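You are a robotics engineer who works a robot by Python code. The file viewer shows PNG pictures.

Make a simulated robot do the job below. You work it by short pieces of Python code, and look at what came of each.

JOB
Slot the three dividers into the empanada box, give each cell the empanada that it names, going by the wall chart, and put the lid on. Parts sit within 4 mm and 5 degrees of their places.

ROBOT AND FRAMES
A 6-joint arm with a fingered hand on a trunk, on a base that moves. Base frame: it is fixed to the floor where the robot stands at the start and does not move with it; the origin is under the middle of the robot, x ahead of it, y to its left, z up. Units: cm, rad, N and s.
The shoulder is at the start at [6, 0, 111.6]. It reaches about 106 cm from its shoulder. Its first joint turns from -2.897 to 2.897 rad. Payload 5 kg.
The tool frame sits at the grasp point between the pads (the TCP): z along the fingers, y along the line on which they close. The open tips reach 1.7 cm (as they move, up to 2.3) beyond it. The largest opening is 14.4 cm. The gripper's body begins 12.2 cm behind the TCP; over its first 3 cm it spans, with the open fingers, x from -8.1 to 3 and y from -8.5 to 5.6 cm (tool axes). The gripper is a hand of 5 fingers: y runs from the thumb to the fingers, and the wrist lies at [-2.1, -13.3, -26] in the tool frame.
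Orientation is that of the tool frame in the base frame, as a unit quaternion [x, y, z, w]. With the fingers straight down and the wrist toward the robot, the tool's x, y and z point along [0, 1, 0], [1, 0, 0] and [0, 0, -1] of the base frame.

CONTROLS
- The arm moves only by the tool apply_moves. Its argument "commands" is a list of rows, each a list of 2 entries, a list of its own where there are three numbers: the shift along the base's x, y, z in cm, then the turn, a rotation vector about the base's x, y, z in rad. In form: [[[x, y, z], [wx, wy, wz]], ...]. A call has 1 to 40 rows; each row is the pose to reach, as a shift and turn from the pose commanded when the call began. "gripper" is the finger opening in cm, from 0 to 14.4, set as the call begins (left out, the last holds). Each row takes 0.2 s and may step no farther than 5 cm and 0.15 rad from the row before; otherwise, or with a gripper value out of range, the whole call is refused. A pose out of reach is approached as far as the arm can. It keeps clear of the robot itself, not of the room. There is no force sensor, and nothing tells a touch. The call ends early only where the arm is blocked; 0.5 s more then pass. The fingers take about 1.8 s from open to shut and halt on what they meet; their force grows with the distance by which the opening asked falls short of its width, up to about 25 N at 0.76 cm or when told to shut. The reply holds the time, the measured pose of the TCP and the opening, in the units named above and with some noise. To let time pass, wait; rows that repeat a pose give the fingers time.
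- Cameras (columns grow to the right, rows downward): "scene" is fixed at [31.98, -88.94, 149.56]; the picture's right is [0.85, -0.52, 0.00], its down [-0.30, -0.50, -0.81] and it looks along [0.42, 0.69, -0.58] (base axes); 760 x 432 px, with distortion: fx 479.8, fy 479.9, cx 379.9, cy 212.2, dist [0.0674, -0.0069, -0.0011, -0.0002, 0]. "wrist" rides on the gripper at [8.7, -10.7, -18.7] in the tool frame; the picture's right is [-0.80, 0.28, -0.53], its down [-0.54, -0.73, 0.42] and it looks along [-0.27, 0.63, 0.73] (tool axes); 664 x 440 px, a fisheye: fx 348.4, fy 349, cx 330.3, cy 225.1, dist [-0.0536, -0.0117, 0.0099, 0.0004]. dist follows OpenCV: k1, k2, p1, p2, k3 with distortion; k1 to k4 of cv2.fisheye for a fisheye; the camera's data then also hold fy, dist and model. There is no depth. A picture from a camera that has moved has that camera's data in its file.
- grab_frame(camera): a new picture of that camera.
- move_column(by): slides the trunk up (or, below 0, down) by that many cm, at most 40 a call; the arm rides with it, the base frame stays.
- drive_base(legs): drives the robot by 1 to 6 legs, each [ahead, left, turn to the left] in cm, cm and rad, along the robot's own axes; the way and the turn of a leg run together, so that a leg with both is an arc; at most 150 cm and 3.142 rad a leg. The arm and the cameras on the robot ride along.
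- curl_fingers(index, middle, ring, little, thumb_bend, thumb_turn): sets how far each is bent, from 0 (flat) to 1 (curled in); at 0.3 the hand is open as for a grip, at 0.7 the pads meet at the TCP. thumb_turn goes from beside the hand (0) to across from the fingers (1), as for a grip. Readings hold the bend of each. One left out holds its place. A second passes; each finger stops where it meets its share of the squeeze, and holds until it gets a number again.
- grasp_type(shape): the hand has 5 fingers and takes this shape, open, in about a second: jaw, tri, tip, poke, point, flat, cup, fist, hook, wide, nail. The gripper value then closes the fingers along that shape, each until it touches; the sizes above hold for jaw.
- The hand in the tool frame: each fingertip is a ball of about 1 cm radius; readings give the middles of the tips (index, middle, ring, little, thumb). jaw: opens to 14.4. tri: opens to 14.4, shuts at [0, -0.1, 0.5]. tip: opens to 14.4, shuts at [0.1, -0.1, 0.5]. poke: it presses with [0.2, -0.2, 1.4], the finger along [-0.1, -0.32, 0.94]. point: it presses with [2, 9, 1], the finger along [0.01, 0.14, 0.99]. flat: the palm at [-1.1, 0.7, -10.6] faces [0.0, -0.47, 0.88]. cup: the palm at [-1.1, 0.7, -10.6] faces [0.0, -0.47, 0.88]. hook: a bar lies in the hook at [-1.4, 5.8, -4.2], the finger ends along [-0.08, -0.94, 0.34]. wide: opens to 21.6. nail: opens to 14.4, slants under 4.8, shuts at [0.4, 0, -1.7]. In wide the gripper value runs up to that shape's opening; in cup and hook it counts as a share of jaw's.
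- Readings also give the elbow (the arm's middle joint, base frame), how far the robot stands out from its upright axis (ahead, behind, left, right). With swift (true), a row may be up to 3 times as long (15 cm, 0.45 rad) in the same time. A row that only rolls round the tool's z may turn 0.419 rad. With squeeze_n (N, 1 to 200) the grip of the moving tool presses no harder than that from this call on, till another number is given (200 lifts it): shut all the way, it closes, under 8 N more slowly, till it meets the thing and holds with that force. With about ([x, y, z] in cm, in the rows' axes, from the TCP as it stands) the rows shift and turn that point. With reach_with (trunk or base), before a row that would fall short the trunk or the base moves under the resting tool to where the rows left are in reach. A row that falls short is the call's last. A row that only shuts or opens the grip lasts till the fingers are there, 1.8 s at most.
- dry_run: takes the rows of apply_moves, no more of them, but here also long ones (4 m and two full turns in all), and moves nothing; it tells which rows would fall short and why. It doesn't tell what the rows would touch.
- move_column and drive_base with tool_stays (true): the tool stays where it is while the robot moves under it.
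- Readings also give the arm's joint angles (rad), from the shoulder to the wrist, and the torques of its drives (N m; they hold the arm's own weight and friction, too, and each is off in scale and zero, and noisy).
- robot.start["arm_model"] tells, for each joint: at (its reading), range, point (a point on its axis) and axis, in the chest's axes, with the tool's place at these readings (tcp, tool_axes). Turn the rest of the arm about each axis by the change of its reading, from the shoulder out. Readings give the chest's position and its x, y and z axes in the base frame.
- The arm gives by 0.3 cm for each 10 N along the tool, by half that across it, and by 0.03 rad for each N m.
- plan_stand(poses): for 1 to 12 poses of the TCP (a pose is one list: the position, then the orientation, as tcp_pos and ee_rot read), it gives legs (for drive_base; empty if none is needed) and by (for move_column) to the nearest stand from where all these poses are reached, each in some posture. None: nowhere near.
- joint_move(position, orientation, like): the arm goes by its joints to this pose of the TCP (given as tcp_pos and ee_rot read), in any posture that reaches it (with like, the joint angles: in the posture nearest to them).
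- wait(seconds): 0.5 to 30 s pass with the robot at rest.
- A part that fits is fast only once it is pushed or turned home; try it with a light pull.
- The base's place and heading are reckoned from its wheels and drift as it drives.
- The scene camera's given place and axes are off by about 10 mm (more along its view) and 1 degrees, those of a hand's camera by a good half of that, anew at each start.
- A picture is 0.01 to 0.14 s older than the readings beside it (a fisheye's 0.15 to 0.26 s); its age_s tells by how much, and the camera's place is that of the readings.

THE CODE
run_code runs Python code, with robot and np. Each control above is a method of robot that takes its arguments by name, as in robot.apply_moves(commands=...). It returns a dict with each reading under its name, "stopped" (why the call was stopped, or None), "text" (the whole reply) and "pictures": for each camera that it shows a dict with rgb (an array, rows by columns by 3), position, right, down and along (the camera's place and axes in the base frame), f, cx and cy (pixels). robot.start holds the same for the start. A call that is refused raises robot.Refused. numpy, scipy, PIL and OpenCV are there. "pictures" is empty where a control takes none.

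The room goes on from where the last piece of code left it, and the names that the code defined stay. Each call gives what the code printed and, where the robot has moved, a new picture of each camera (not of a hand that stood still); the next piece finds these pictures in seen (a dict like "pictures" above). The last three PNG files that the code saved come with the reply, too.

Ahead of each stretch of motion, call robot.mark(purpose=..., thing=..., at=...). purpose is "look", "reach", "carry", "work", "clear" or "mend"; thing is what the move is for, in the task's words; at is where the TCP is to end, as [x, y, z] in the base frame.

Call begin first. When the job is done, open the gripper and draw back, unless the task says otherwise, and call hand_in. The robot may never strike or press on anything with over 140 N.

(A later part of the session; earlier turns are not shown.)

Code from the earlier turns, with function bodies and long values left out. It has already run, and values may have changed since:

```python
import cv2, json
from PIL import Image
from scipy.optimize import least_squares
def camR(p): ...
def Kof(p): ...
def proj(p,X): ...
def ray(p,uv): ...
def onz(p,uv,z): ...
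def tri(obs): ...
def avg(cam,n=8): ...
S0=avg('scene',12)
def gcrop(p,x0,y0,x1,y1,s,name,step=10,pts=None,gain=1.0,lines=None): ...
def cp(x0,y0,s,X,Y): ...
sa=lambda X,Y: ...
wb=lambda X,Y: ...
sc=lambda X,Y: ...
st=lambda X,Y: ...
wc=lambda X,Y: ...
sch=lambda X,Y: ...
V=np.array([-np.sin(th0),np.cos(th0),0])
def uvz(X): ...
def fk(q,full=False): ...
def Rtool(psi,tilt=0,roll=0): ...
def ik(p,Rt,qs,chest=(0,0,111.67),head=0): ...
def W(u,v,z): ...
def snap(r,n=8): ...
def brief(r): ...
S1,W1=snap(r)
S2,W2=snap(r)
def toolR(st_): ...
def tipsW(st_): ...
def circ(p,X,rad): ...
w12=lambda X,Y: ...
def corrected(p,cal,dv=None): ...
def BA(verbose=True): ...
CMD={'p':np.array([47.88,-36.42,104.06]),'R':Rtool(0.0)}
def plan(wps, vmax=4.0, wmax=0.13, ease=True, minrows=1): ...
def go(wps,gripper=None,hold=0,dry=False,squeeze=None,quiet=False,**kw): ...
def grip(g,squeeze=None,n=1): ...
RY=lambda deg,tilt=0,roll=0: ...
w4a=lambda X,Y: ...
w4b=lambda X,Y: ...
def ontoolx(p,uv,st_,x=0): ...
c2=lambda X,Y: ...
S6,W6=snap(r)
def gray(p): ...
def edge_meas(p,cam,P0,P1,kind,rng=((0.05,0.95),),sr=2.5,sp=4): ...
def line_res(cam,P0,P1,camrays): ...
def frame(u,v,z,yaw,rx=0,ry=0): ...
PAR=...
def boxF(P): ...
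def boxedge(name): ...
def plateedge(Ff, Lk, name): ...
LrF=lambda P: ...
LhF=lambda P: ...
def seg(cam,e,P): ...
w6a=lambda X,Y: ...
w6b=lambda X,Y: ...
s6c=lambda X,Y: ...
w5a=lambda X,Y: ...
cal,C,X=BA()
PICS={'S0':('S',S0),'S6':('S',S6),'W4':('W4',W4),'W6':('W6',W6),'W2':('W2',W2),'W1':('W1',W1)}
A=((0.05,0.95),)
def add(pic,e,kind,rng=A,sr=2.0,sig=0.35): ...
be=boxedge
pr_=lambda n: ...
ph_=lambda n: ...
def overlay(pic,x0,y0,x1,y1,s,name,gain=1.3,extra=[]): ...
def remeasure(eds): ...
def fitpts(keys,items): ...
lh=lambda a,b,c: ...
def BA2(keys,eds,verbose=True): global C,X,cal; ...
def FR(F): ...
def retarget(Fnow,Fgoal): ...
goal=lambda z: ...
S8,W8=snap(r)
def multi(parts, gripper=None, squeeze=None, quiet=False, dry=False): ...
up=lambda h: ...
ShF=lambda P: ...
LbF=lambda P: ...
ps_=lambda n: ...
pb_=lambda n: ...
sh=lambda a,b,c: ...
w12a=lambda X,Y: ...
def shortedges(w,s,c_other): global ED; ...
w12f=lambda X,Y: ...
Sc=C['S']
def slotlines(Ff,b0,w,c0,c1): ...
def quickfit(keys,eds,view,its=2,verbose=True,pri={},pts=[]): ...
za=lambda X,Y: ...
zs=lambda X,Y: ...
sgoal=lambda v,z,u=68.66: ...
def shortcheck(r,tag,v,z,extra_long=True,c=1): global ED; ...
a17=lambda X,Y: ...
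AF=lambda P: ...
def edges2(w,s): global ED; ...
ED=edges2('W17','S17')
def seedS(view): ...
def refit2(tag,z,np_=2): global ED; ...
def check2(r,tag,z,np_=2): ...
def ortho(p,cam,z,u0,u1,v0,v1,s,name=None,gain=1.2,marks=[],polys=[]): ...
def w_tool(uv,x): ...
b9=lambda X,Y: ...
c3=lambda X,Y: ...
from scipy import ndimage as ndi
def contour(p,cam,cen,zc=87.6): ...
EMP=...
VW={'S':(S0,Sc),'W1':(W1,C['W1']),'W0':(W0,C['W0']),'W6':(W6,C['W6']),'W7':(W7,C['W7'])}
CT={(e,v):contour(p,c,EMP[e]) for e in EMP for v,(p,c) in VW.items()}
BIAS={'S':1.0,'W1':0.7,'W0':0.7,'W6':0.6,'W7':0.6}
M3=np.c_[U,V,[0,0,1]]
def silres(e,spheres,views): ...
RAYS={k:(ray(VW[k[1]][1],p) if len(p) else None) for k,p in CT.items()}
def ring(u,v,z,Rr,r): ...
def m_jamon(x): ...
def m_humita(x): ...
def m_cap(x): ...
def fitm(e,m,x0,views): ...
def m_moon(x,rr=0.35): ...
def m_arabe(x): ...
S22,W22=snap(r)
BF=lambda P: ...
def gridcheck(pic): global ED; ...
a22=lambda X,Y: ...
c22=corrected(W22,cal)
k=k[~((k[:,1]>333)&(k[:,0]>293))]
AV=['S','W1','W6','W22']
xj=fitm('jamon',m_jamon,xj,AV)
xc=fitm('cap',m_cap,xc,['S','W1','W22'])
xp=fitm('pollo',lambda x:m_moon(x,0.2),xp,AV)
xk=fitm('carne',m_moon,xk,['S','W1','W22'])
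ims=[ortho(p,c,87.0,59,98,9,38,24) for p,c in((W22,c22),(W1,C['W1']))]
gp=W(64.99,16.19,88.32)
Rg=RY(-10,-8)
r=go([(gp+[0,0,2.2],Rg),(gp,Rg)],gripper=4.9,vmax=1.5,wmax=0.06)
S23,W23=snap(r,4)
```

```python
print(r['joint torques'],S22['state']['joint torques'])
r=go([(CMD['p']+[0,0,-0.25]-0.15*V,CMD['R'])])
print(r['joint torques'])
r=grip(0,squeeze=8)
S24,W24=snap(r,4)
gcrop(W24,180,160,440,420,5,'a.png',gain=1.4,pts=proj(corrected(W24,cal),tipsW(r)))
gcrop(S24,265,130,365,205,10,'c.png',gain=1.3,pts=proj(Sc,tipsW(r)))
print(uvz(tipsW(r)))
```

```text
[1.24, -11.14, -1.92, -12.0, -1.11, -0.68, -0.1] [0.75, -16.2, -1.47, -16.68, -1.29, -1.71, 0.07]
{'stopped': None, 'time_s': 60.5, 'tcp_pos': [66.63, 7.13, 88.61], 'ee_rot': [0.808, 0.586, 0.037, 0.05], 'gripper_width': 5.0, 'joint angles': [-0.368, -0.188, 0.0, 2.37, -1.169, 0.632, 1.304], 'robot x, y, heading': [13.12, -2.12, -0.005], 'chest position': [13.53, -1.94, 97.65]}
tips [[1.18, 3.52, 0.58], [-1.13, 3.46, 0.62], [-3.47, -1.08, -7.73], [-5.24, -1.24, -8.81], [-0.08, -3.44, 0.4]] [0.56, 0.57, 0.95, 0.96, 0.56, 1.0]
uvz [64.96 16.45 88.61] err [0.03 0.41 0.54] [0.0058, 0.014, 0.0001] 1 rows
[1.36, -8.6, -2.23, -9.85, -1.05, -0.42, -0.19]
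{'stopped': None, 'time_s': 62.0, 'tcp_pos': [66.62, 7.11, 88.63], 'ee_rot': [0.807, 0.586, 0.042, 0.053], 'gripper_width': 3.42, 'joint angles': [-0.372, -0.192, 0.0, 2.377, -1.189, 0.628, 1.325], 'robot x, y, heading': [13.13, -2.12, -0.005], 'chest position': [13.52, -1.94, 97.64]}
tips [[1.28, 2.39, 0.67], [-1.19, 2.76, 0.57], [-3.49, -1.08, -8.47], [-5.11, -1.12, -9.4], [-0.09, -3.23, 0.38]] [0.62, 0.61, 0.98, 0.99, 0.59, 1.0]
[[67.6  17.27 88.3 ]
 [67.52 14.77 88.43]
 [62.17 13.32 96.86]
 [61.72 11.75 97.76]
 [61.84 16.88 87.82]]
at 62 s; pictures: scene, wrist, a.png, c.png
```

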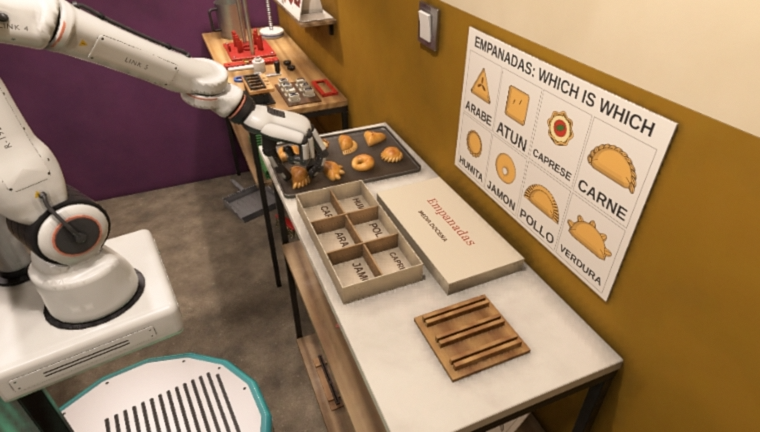

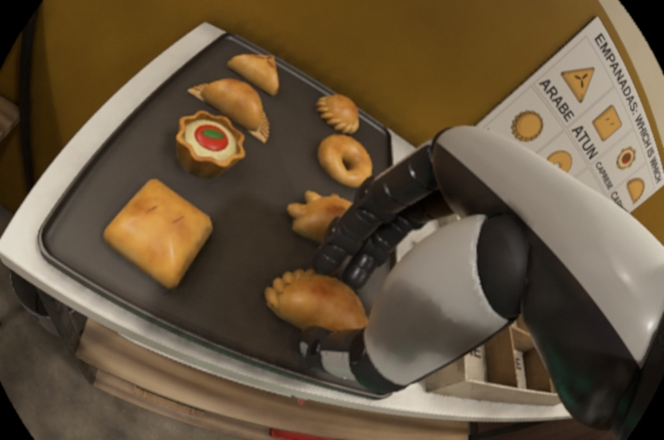

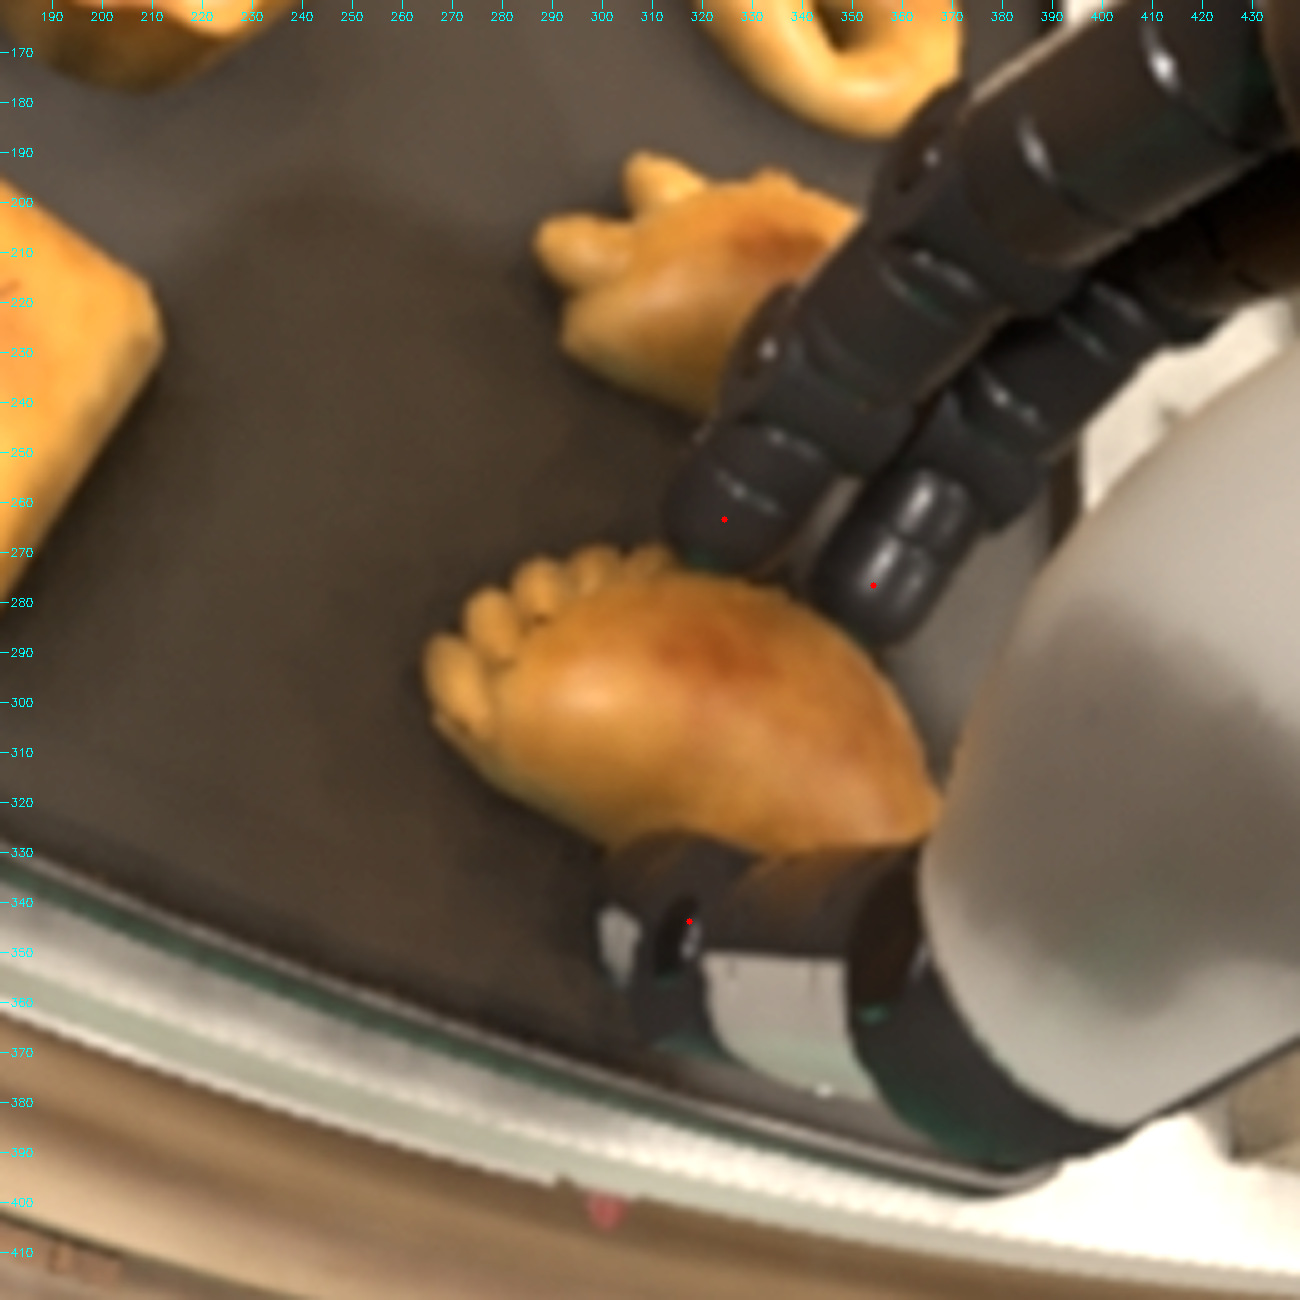

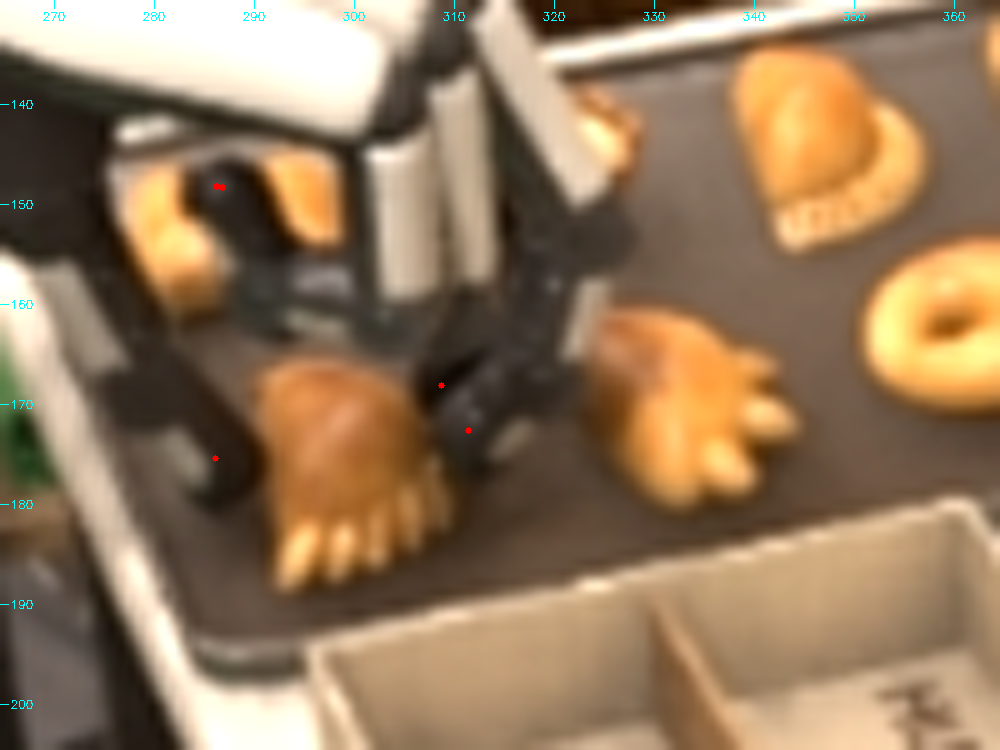

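```python
robot.mark(purpose='carry',thing='carne empanada',at=W(64.8,-0.4,91.5).round(1).tolist())
r=multi([([up(2.5)],dict(vmax=1.0,ease=False)),([(W(64.95,15,93.6),Rg),(W(64.8,4,94.3),RY(-3,-8)),(W(64.7,-0.4,93.4),RY(0,-8))],dict(vmax=3))])
S25,W25=snap(r,6)
gcrop(W25,160,160,440,420,5,'a.png',gain=1.3,pts=proj(corrected(W25,cal),tipsW(r)))
gcrop(S25,275,140,385,240,10,'c.png',gain=1.3,pts=proj(Sc,tipsW(r)))
print(uvz(tipsW(r)))
```

```text
{'stopped': None, 'time_s': 64.7, 'tcp_pos': [64.07, -9.48, 93.46], 'ee_rot': [0.755, 0.652, 0.046, 0.052], 'gripper_width': 0.0, 'joint angles': [0.257, -0.398, 0.0, 2.419, 0.131, 0.401, -0.398], 'robot x, y, heading': [13.13, -2.12, -0.005], 'chest position': [13.57, -1.97, 97.64]}
tips [[1.24, 0.56, 0.57], [-1.17, 0.49, 0.53], [-3.46, -1.03, -8.58], [-5.05, -0.98, -9.35], [-0.02, -0.73, 0.38]] [0.71, 0.71, 0.98, 0.99, 0.7, 1.0]
uvz [64.77 -0.36 93.46] err [0.07 0.03 0.06] [0.0017, 0.0004, -0.0047] 11 rows
[[ 65.41   0.88  92.98]
 [ 65.32  -1.53  93.  ]
 [ 62.54  -3.82 101.81]
 [ 62.48  -5.41 102.58]
 [ 64.1   -0.37  92.98]]
at 65 s; pictures: scene, wrist, a.png, c.png
```

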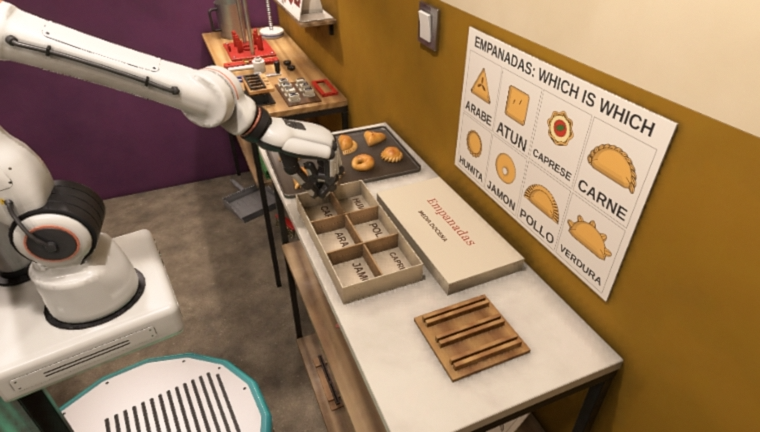

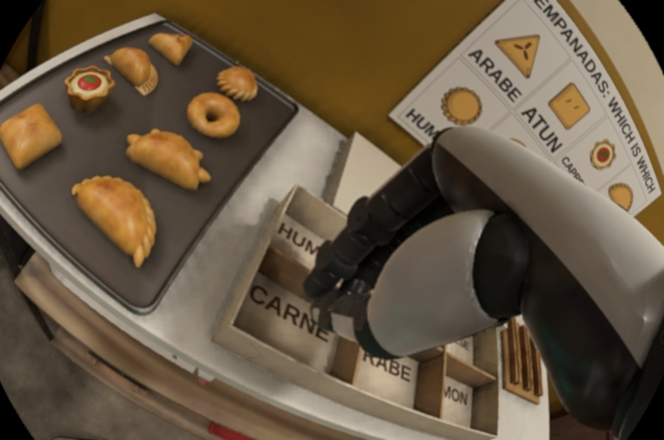

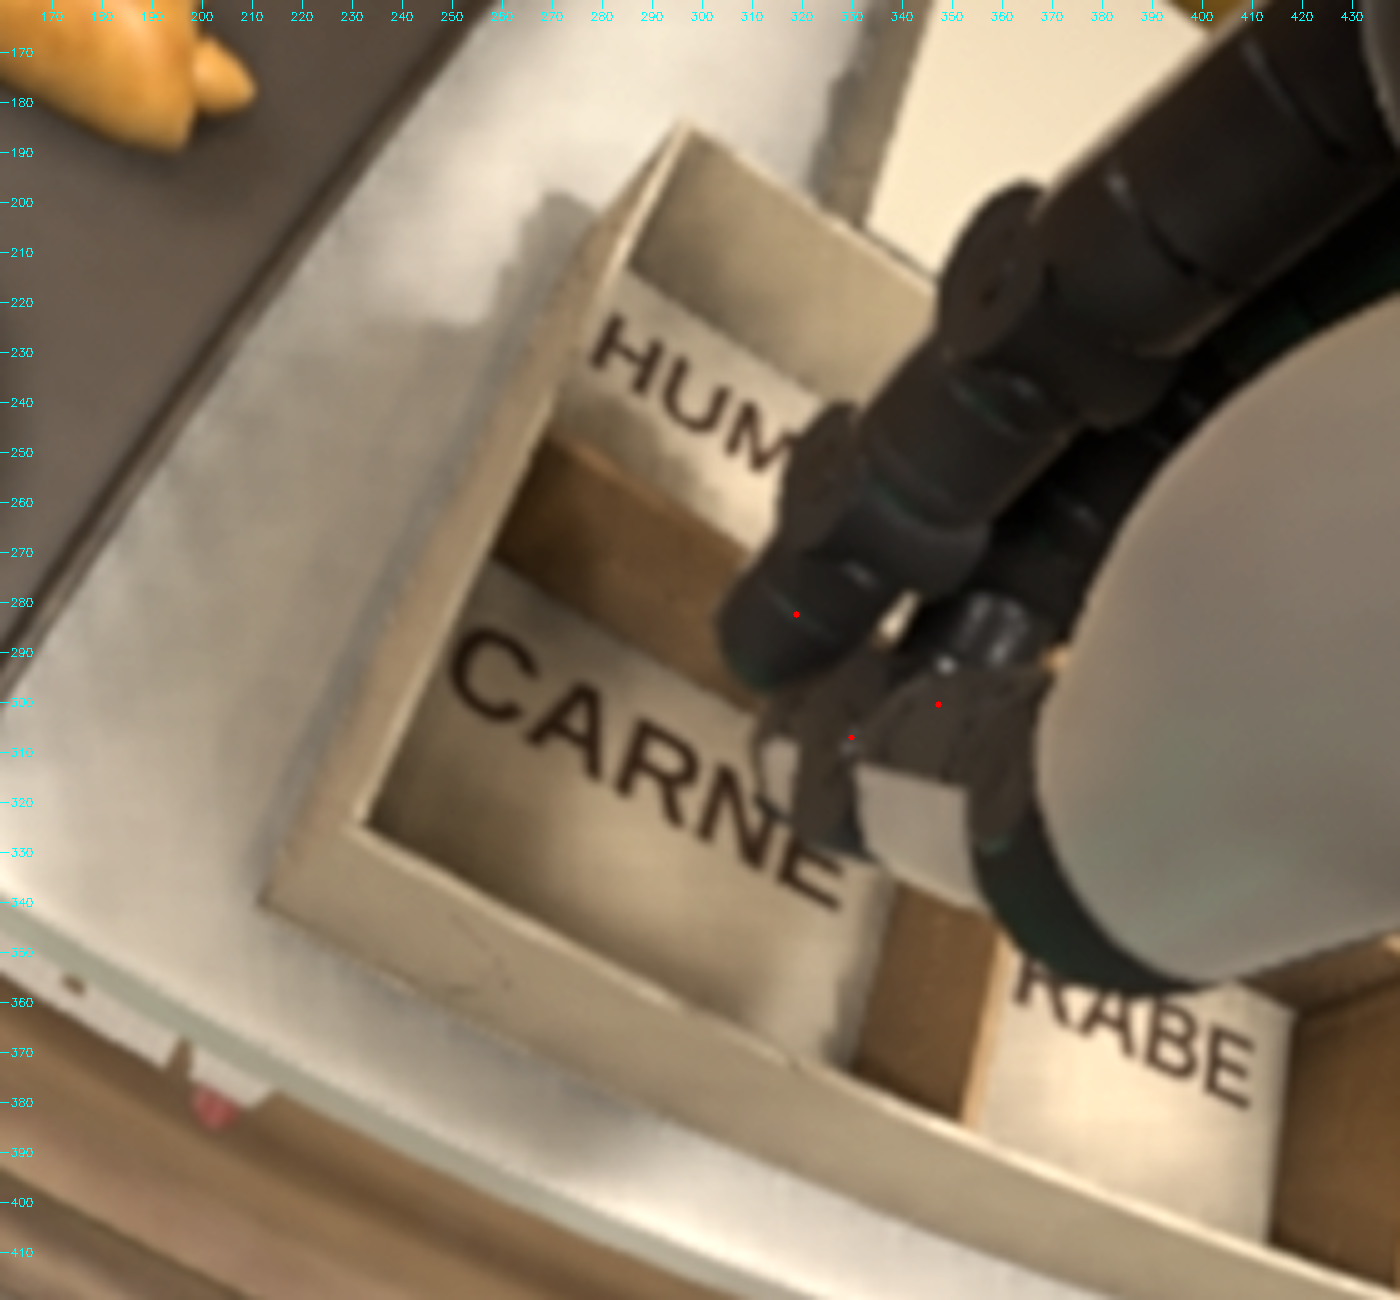

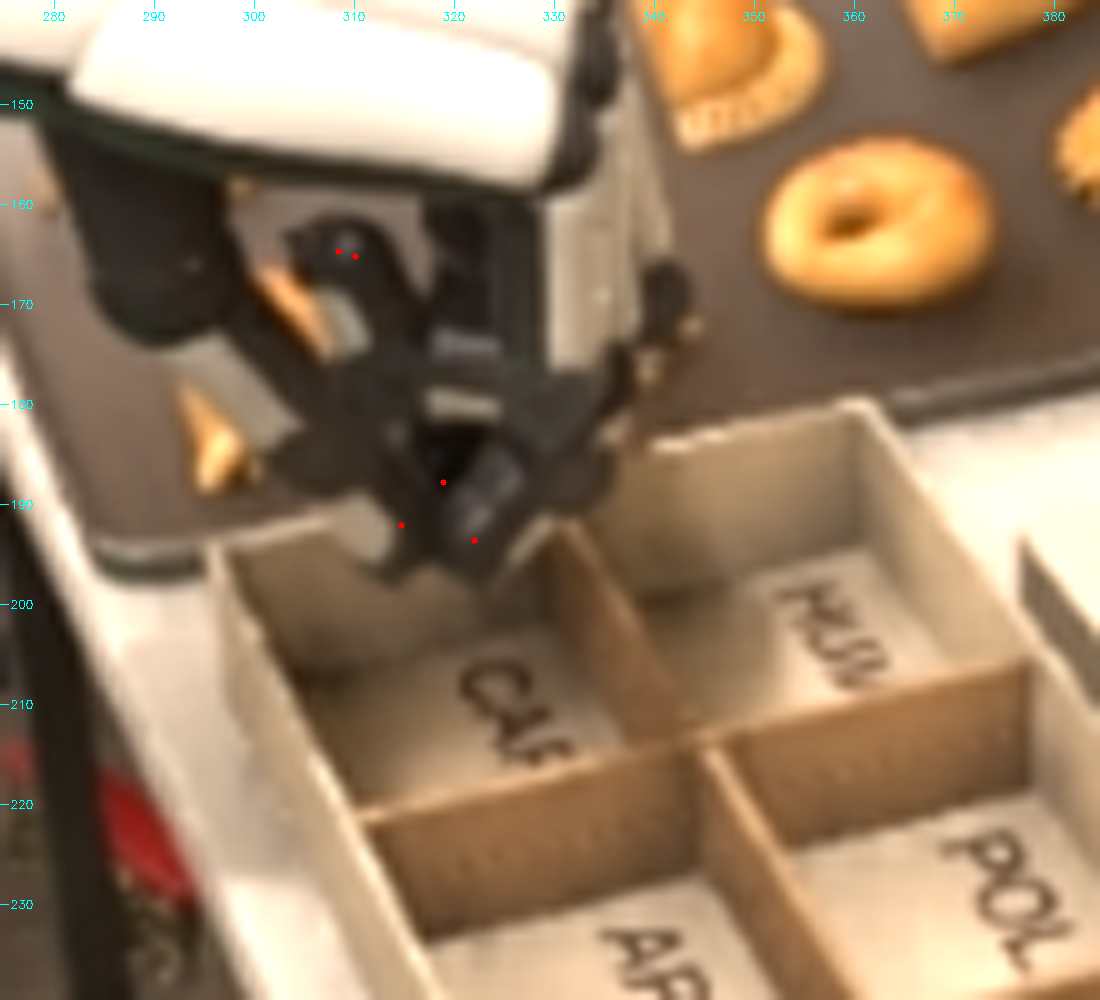

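```python
def omask(p,thr=45):
    im=cv2.resize(p['rgb'].astype(np.float32),None,fx=4,fy=4,interpolation=cv2.INTER_CUBIC)
    q=im[...,0]-1.25*im[...,2];dark=im.sum(2)<120
    return q,im
def carve(views,u0,u1,v0,v1,zt=86.3,res=0.08,thr=48):
    us=np.arange(u0,u1,res);vs=np.arange(v0,v1,res);zs=np.arange(zt,zt+4,res)
    G=np.stack(np.meshgrid(us,vs,zs,indexing='ij'),-1);Pw=G.reshape(-1,3)@M3.T;ok=np.ones(len(Pw),bool)
    for p,c,occ in views:
        im=cv2.resize(p['rgb'].astype(np.float32),None,fx=4,fy=4,interpolation=cv2.INTER_CUBIC);q=im[...,0]-1.25*im[...,2]
        m=ndi.binary_fill_holes(q>thr)
        for poly in occ: m=m|cv2.fillPoly(np.zeros(m.shape,np.uint8),[((np.array(poly)+.5)*4).astype(np.int32)],1).astype(bool)
        idx=np.where(ok)[0];uv=((proj(c,Pw[idx])+.5)*4-.5).round().astype(int);ins=(uv[:,0]>=0)&(uv[:,1]>=0)&(uv[:,0]<m.shape[1])&(uv[:,1]<m.shape[0])
        ok[idx[ins]]=m[uv[ins,1],uv[ins,0]]
    return us,vs,zs,ok.reshape(G.shape[:3])
c23=corrected(W23,cal);c25=corrected(W25,cal);c8=corrected(W8,cal)
occH=[(292,335),(330,328),(362,330),(400,250),(460,250),(460,420),(292,420)]
blk=[(0,0),(40,0),(5,60),(0,60)]
us,vs,zs,Vx=carve([(S0,Sc,[]),(W1,C['W1'],[]),(W2,C['W2'],[]),(W22,c22,[occH]),(W23,c23,[occH]),(W6,C['W6'],[])],61,69,11,22)
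import matplotlib; matplotlib.use('Agg'); import matplotlib.pyplot as plt
fig,ax=plt.subplots(2,2,figsize=(13,10))
H=np.where(Vx,zs[None,None,:],np.nan);im=ax[0,0].imshow(np.nanmax(np.nan_to_num(H,nan=86),2),extent=[vs[0],vs[-1],us[0],us[-1]],origin='lower');plt.colorbar(im);ax[0,0].invert_xaxis()
for a,v in zip(ax.ravel()[1:],(14.8,16.2,17.4)):
    j=np.argmin(abs(vs-v));a.imshow(Vx[:,j,:].T,extent=[us[0],us[-1],zs[0],zs[-1]],origin='lower');a.set_title(str(v));a.grid()
    for q in uvz(tipsW(S24['state']))[[0,1,4]]:
        if abs(q[1]-v)<0.8: a.add_patch(plt.Circle((q[0],q[2]),0.95,fill=False,color='r'))
plt.savefig('a.png');plt.close()
gcrop(W25,40,40,280,300,5,'b.png',gain=1.2)
```

```text
Traceback (most recent call last):
  File "code51", line 20, in <module>
    import matplotlib; matplotlib.use('Agg'); import matplotlib.pyplot as plt
    ^^^^^^^^^^^^^^^^^
ModuleNotFoundError: No module named 'matplotlib'
at 65 s; pictures: none, as the robot has not moved
```

```python
def sect(us,vs,zs,Vx,v,circ_=[],s=60):
    j=np.argmin(abs(vs-v));res=us[1]-us[0];im=cv2.resize((Vx[:,j,::-1].T*160).astype(np.uint8),None,fx=s*res,fy=s*res,interpolation=cv2.INTER_NEAREST);im=np.stack([im]*3,-1).copy()
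    f=lambda u,z:(int((u-us[0])*s),int((zs[-1]-z)*s))
    for u in range(int(np.ceil(us[0])),int(us[-1])+1): cv2.line(im,f(u,zs[0]),f(u,zs[-1]),(0,70,70),1);cv2.putText(im,str(u),(f(u,0)[0]+2,12),0,0.4,(0,255,255),1)
    for z in range(int(np.ceil(zs[0])),int(zs[-1])+1): cv2.line(im,f(us[0],z),f(us[-1],z),(0,70,70),1);cv2.putText(im,str(z),(2,f(0,z)[1]-2),0,0.4,(0,255,255),1)
    for q in circ_:
        if abs(q[1]-v)<0.8: cv2.circle(im,f(q[0],q[2]),int(.95*s),(255,0,0),1)
    return im
T=uvz(tipsW(S24['state']))[[0,1,4]]
Image.fromarray(np.vstack([sect(us,vs,zs,Vx,v,T,80) for v in(14.8,16.2,17.2)])).save('a.png')
gcrop(W25,40,40,280,300,5,'b.png',gain=1.2)
ortho(W25,c25,87.0,59,72,9,24,50,'c.png');
```

```text
at 65 s; pictures: a.png, b.png, c.png
```

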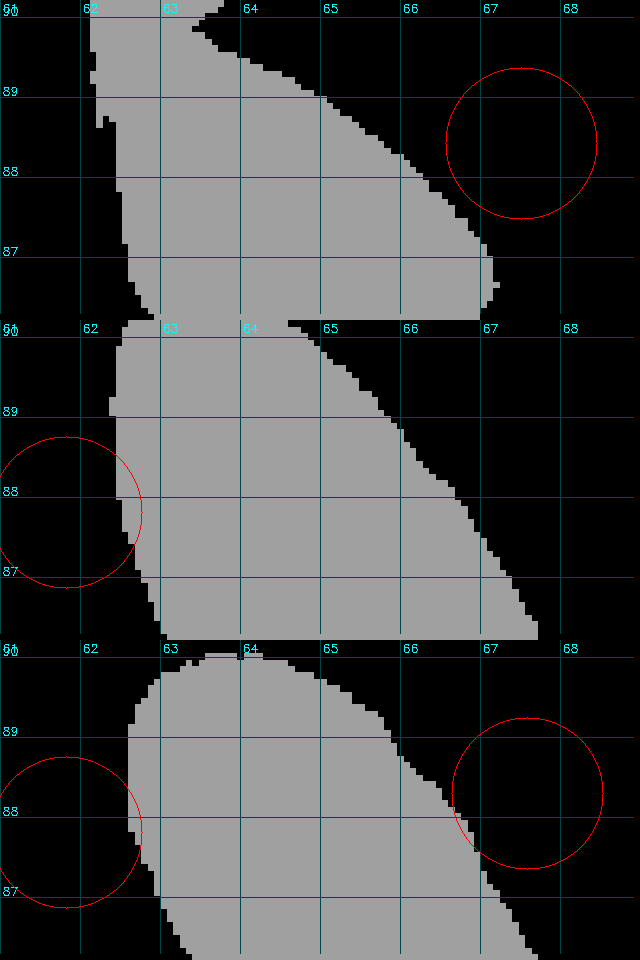

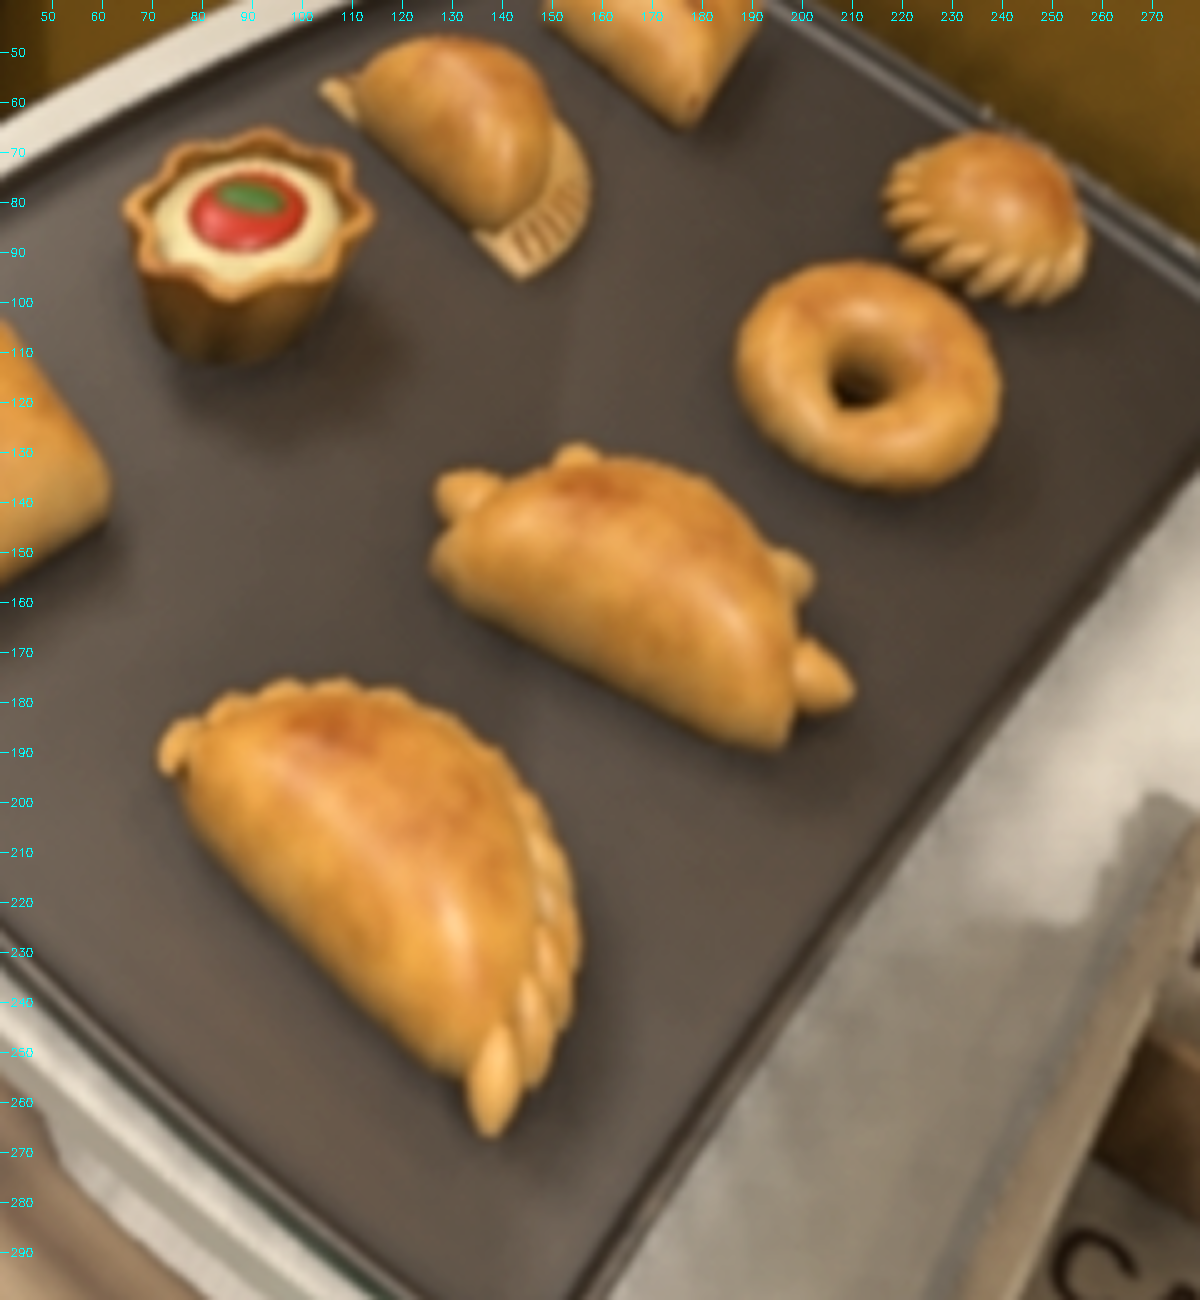

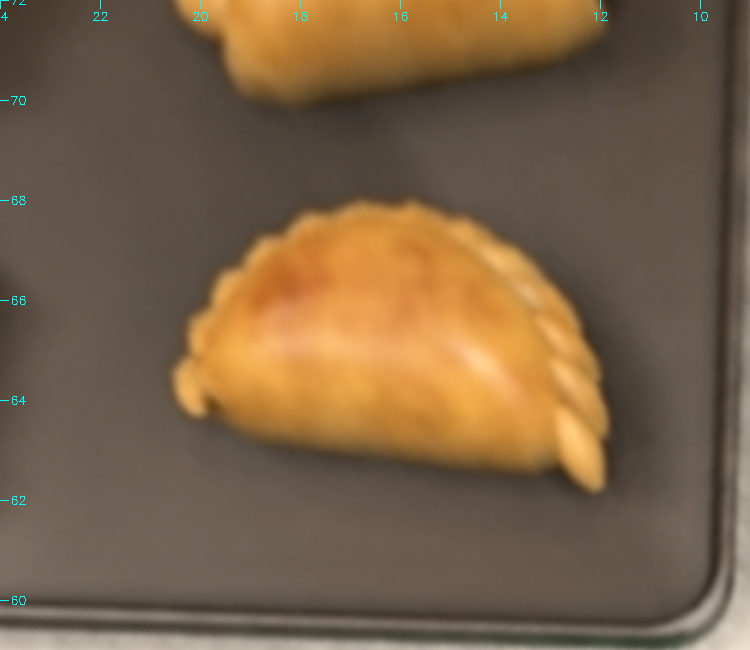

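```python
robot.mark(purpose='mend',thing='carne empanada',at=W(65.1,16.0,88.2).round(1).tolist())
r=go([(W(64.9,10,94),RY(-6,-4)),(W(65.1,16.0,91.2),RY(-9,-1.5))],gripper=5.3,vmax=3.5)
S26,W26=snap(r,6);c26=corrected(W26,cal)
T=uvz(tipsW(r));print(T)
ortho(W26,c26,87.0,58,73,9,24,50,'c.png',marks=T[[0,1,4],:2]);
gcrop(S26,265,130,365,205,10,'a.png',gain=1.3,pts=proj(Sc,tipsW(r)))
```

```text
{'stopped': None, 'time_s': 66.7, 'tcp_pos': [66.86, 6.7, 91.17], 'ee_rot': [0.803, 0.595, 0.007, 0.01], 'gripper_width': 5.13, 'joint angles': [-0.311, -0.195, 0.0, 2.26, -0.852, 0.703, 0.894], 'robot x, y, heading': [13.12, -2.12, -0.005], 'chest position': [13.5, -1.87, 97.62]}
tips [[1.29, 3.58, 0.57], [-1.2, 3.56, 0.58], [-3.45, -1.08, -7.9], [-5.29, -1.09, -8.87], [0.0, -3.76, 0.42]] [0.55, 0.55, 0.95, 0.96, 0.56, 1.0]
uvz [65.25 16.05 91.17] err [ 0.16  0.03 -0.03] [-0.0001, 0.0019, 0.003] 7 rows
[[ 69.    16.78  90.69]
 [ 68.6   14.32  90.68]
 [ 63.46  12.85  99.04]
 [ 63.15  11.03 100.01]
 [ 61.54  16.63  90.66]]
at 67 s; pictures: scene, wrist, c.png, a.png
```

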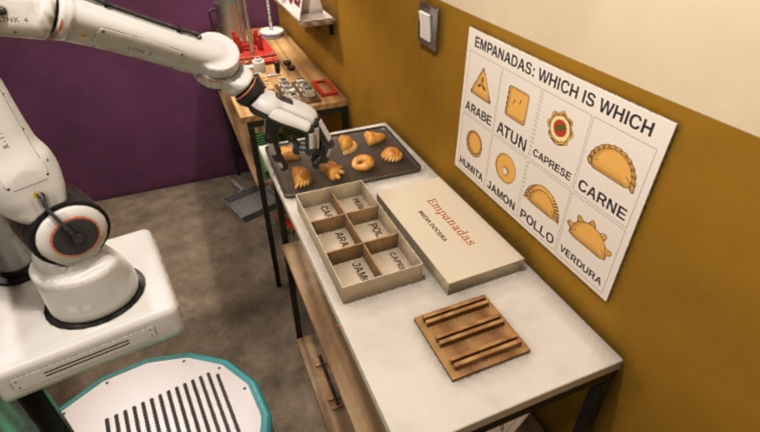

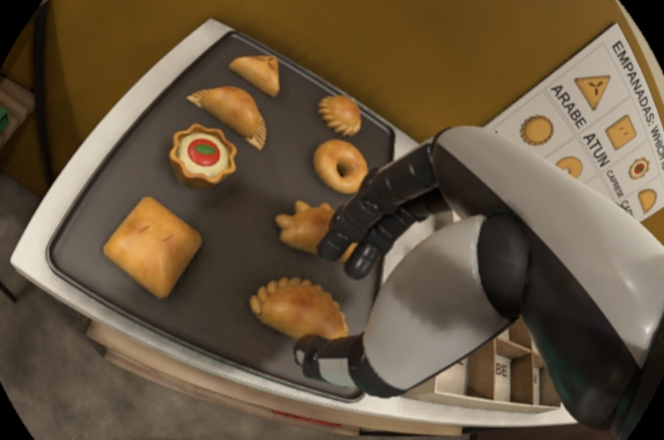

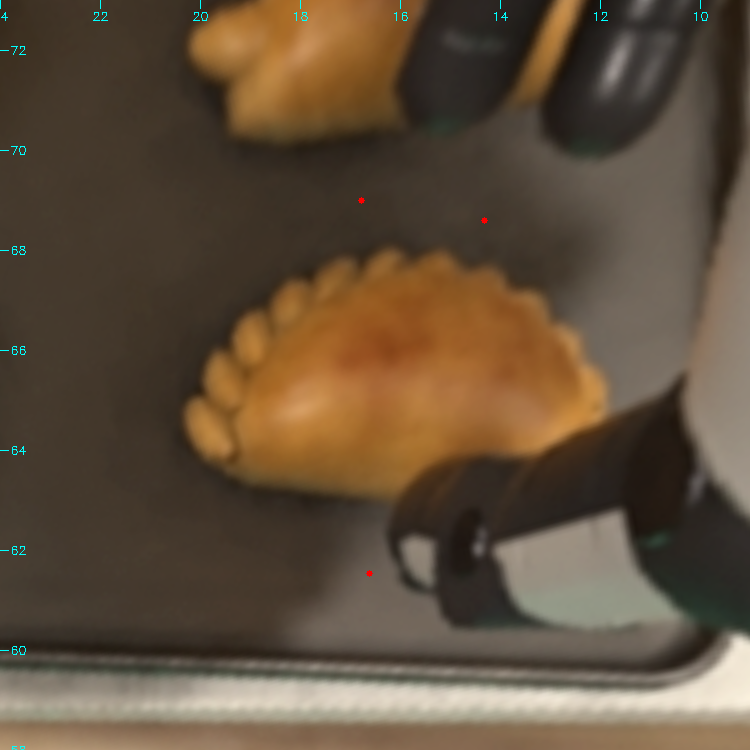

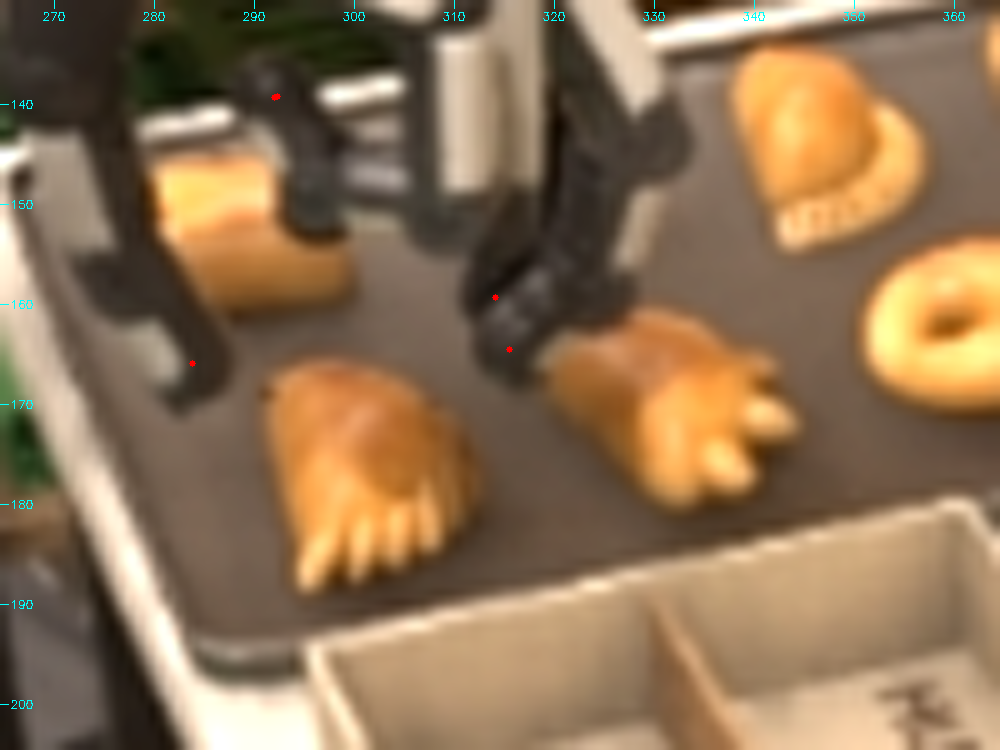

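```python
print(r['joint torques'])
gp=W(65.15,15.8,88.2)
r=go([(gp+[0,0,1.5],CMD['R']),(gp,CMD['R'])],vmax=0.9)
print(r['joint torques']);print(uvz(tipsW(r)))
S27,W27=snap(r,4)
gcrop(W27,180,160,440,420,5,'a.png',gain=1.4,pts=proj(corrected(W27,cal),tipsW(r)))
gcrop(S27,265,130,365,205,10,'c.png',gain=1.5,pts=proj(Sc,tipsW(r)))
```

```text
[1.14, -16.39, -1.64, -16.29, -1.11, -1.6, 0.06]
{'stopped': None, 'time_s': 67.9, 'tcp_pos': [66.72, 6.54, 88.25], 'ee_rot': [0.803, 0.596, 0.008, 0.01], 'gripper_width': 5.13, 'joint angles': [-0.304, -0.157, 0.0, 2.306, -0.909, 0.623, 1.005], 'robot x, y, heading': [13.13, -2.12, -0.005], 'chest position': [13.5, -1.87, 97.62]}
tips [[1.23, 3.61, 0.61], [-1.2, 3.56, 0.58], [-3.45, -1.08, -7.9], [-5.29, -1.09, -8.87], [0.0, -3.76, 0.42]] [0.55, 0.55, 0.95, 0.96, 0.56, 1.0]
uvz [65.13 15.88 88.25] err [-0.01  0.08  0.05] [0.0011, 0.0003, 0.0047] 5 rows
[0.99, -15.98, -2.0, -15.58, -1.15, -1.12, 0.07]
[[68.9  16.54 87.73]
 [68.48 14.15 87.76]
 [63.34 12.65 96.12]
 [63.03 10.84 97.08]
 [61.43 16.45 87.73]]
at 68 s; pictures: scene, wrist, a.png, c.png
```

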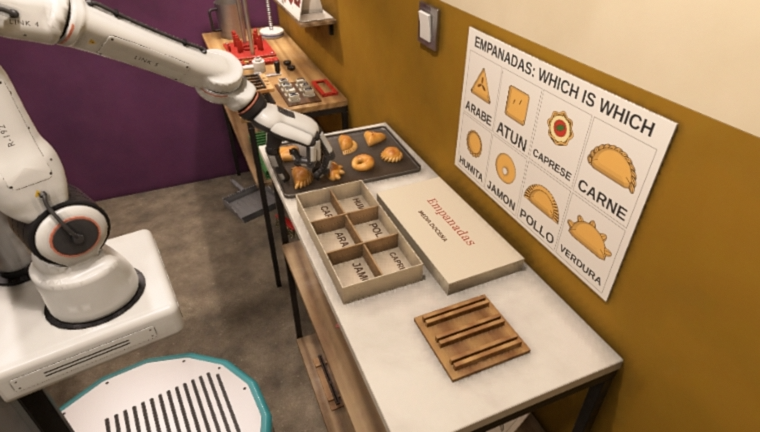

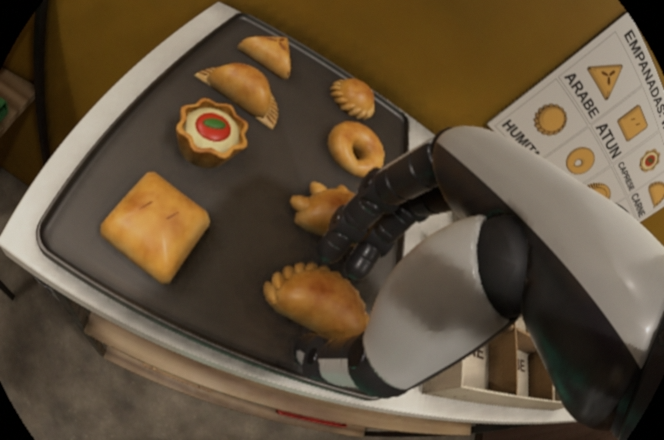

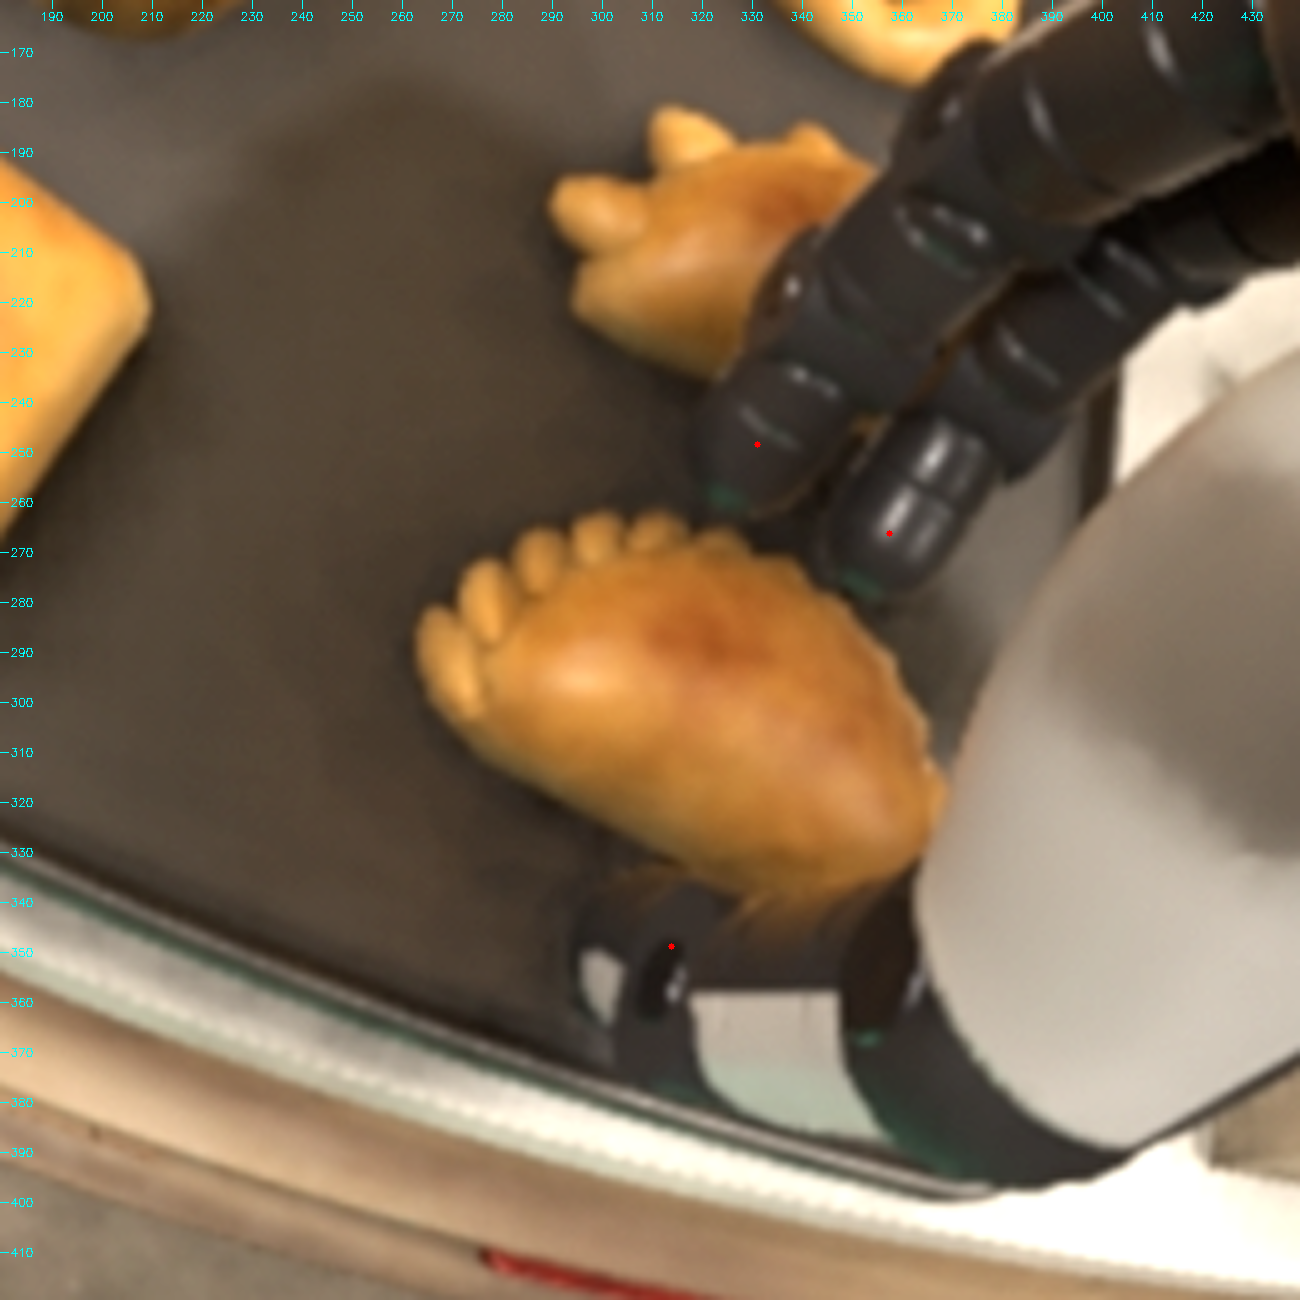

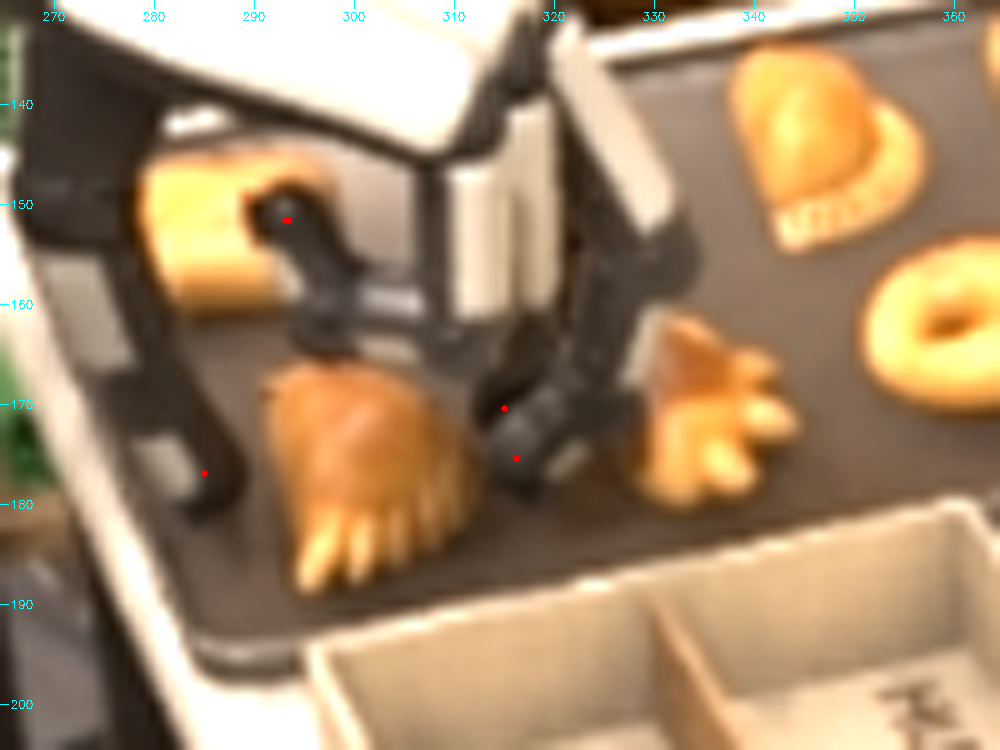

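```python
piv=CMD['p']+CMD['R']@np.array([0,-3.76,1.7]);Rn=RY(-9,0.3)
r=go([(piv-Rn@np.array([0,-3.76,1.7]),Rn)]);print(r['joint torques']);print(uvz(tipsW(r)))
r=grip(0,squeeze=10);print(r['joint torques']);print(uvz(tipsW(r)))
S28,W28=snap(r,4)
gcrop(W28,180,160,440,420,5,'a.png',gain=1.4,pts=proj(corrected(W28,cal),tipsW(r)))
gcrop(S28,265,130,365,205,10,'c.png',gain=1.5,pts=proj(Sc,tipsW(r)))
```

```text
{'stopped': None, 'time_s': 68.6, 'tcp_pos': [66.79, 6.58, 88.16], 'ee_rot': [0.803, 0.596, -0.001, -0.001], 'gripper_width': 5.14, 'joint angles': [-0.293, -0.143, 0.0, 2.285, -0.853, 0.637, 0.939], 'robot x, y, heading': [13.13, -2.12, -0.005], 'chest position': [13.51, -1.87, 97.62]}
tips [[1.26, 3.56, 0.61], [-1.2, 3.56, 0.58], [-3.45, -1.08, -7.9], [-5.29, -1.09, -8.87], [0.0, -3.76, 0.42]] [0.55, 0.55, 0.95, 0.96, 0.56, 1.0]
uvz [65.2  15.93 88.16] err [0.01 0.13 0.08] [-0.0011, -0.0022, 0.0047] 1 rows
[1.14, -16.83, -1.38, -14.42, -1.22, -1.24, 0.09]
[[68.9  16.63 87.54]
 [68.53 14.2  87.57]
 [63.63 12.68 96.06]
 [63.34 10.86 97.04]
 [61.48 16.5  87.75]]
{'stopped': None, 'time_s': 69.3, 'tcp_pos': [66.82, 6.55, 88.21], 'ee_rot': [0.803, 0.596, 0.0, -0.001], 'gripper_width': 3.86, 'joint angles': [-0.293, -0.143, 0.0, 2.283, -0.853, 0.639, 0.939], 'robot x, y, heading': [13.13, -2.12, -0.005], 'chest position': [13.51, -1.88, 97.62]}
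tips [[1.27, 2.98, 0.6], [-1.25, 2.99, 0.64], [-3.45, -1.08, -7.9], [-5.29, -1.09, -8.87], [0.01, -3.32, 0.42]] [0.58, 0.59, 0.95, 0.96, 0.58, 1.0]
[0.94, -15.49, -1.71, -13.82, -1.01, -1.15, 0.1]
[[68.37 16.7  87.61]
 [68.   14.21 87.56]
 [63.65 12.64 96.11]
 [63.36 10.82 97.08]
 [61.95 16.41 87.8 ]]
at 69 s; pictures: scene, wrist, a.png, c.png
```

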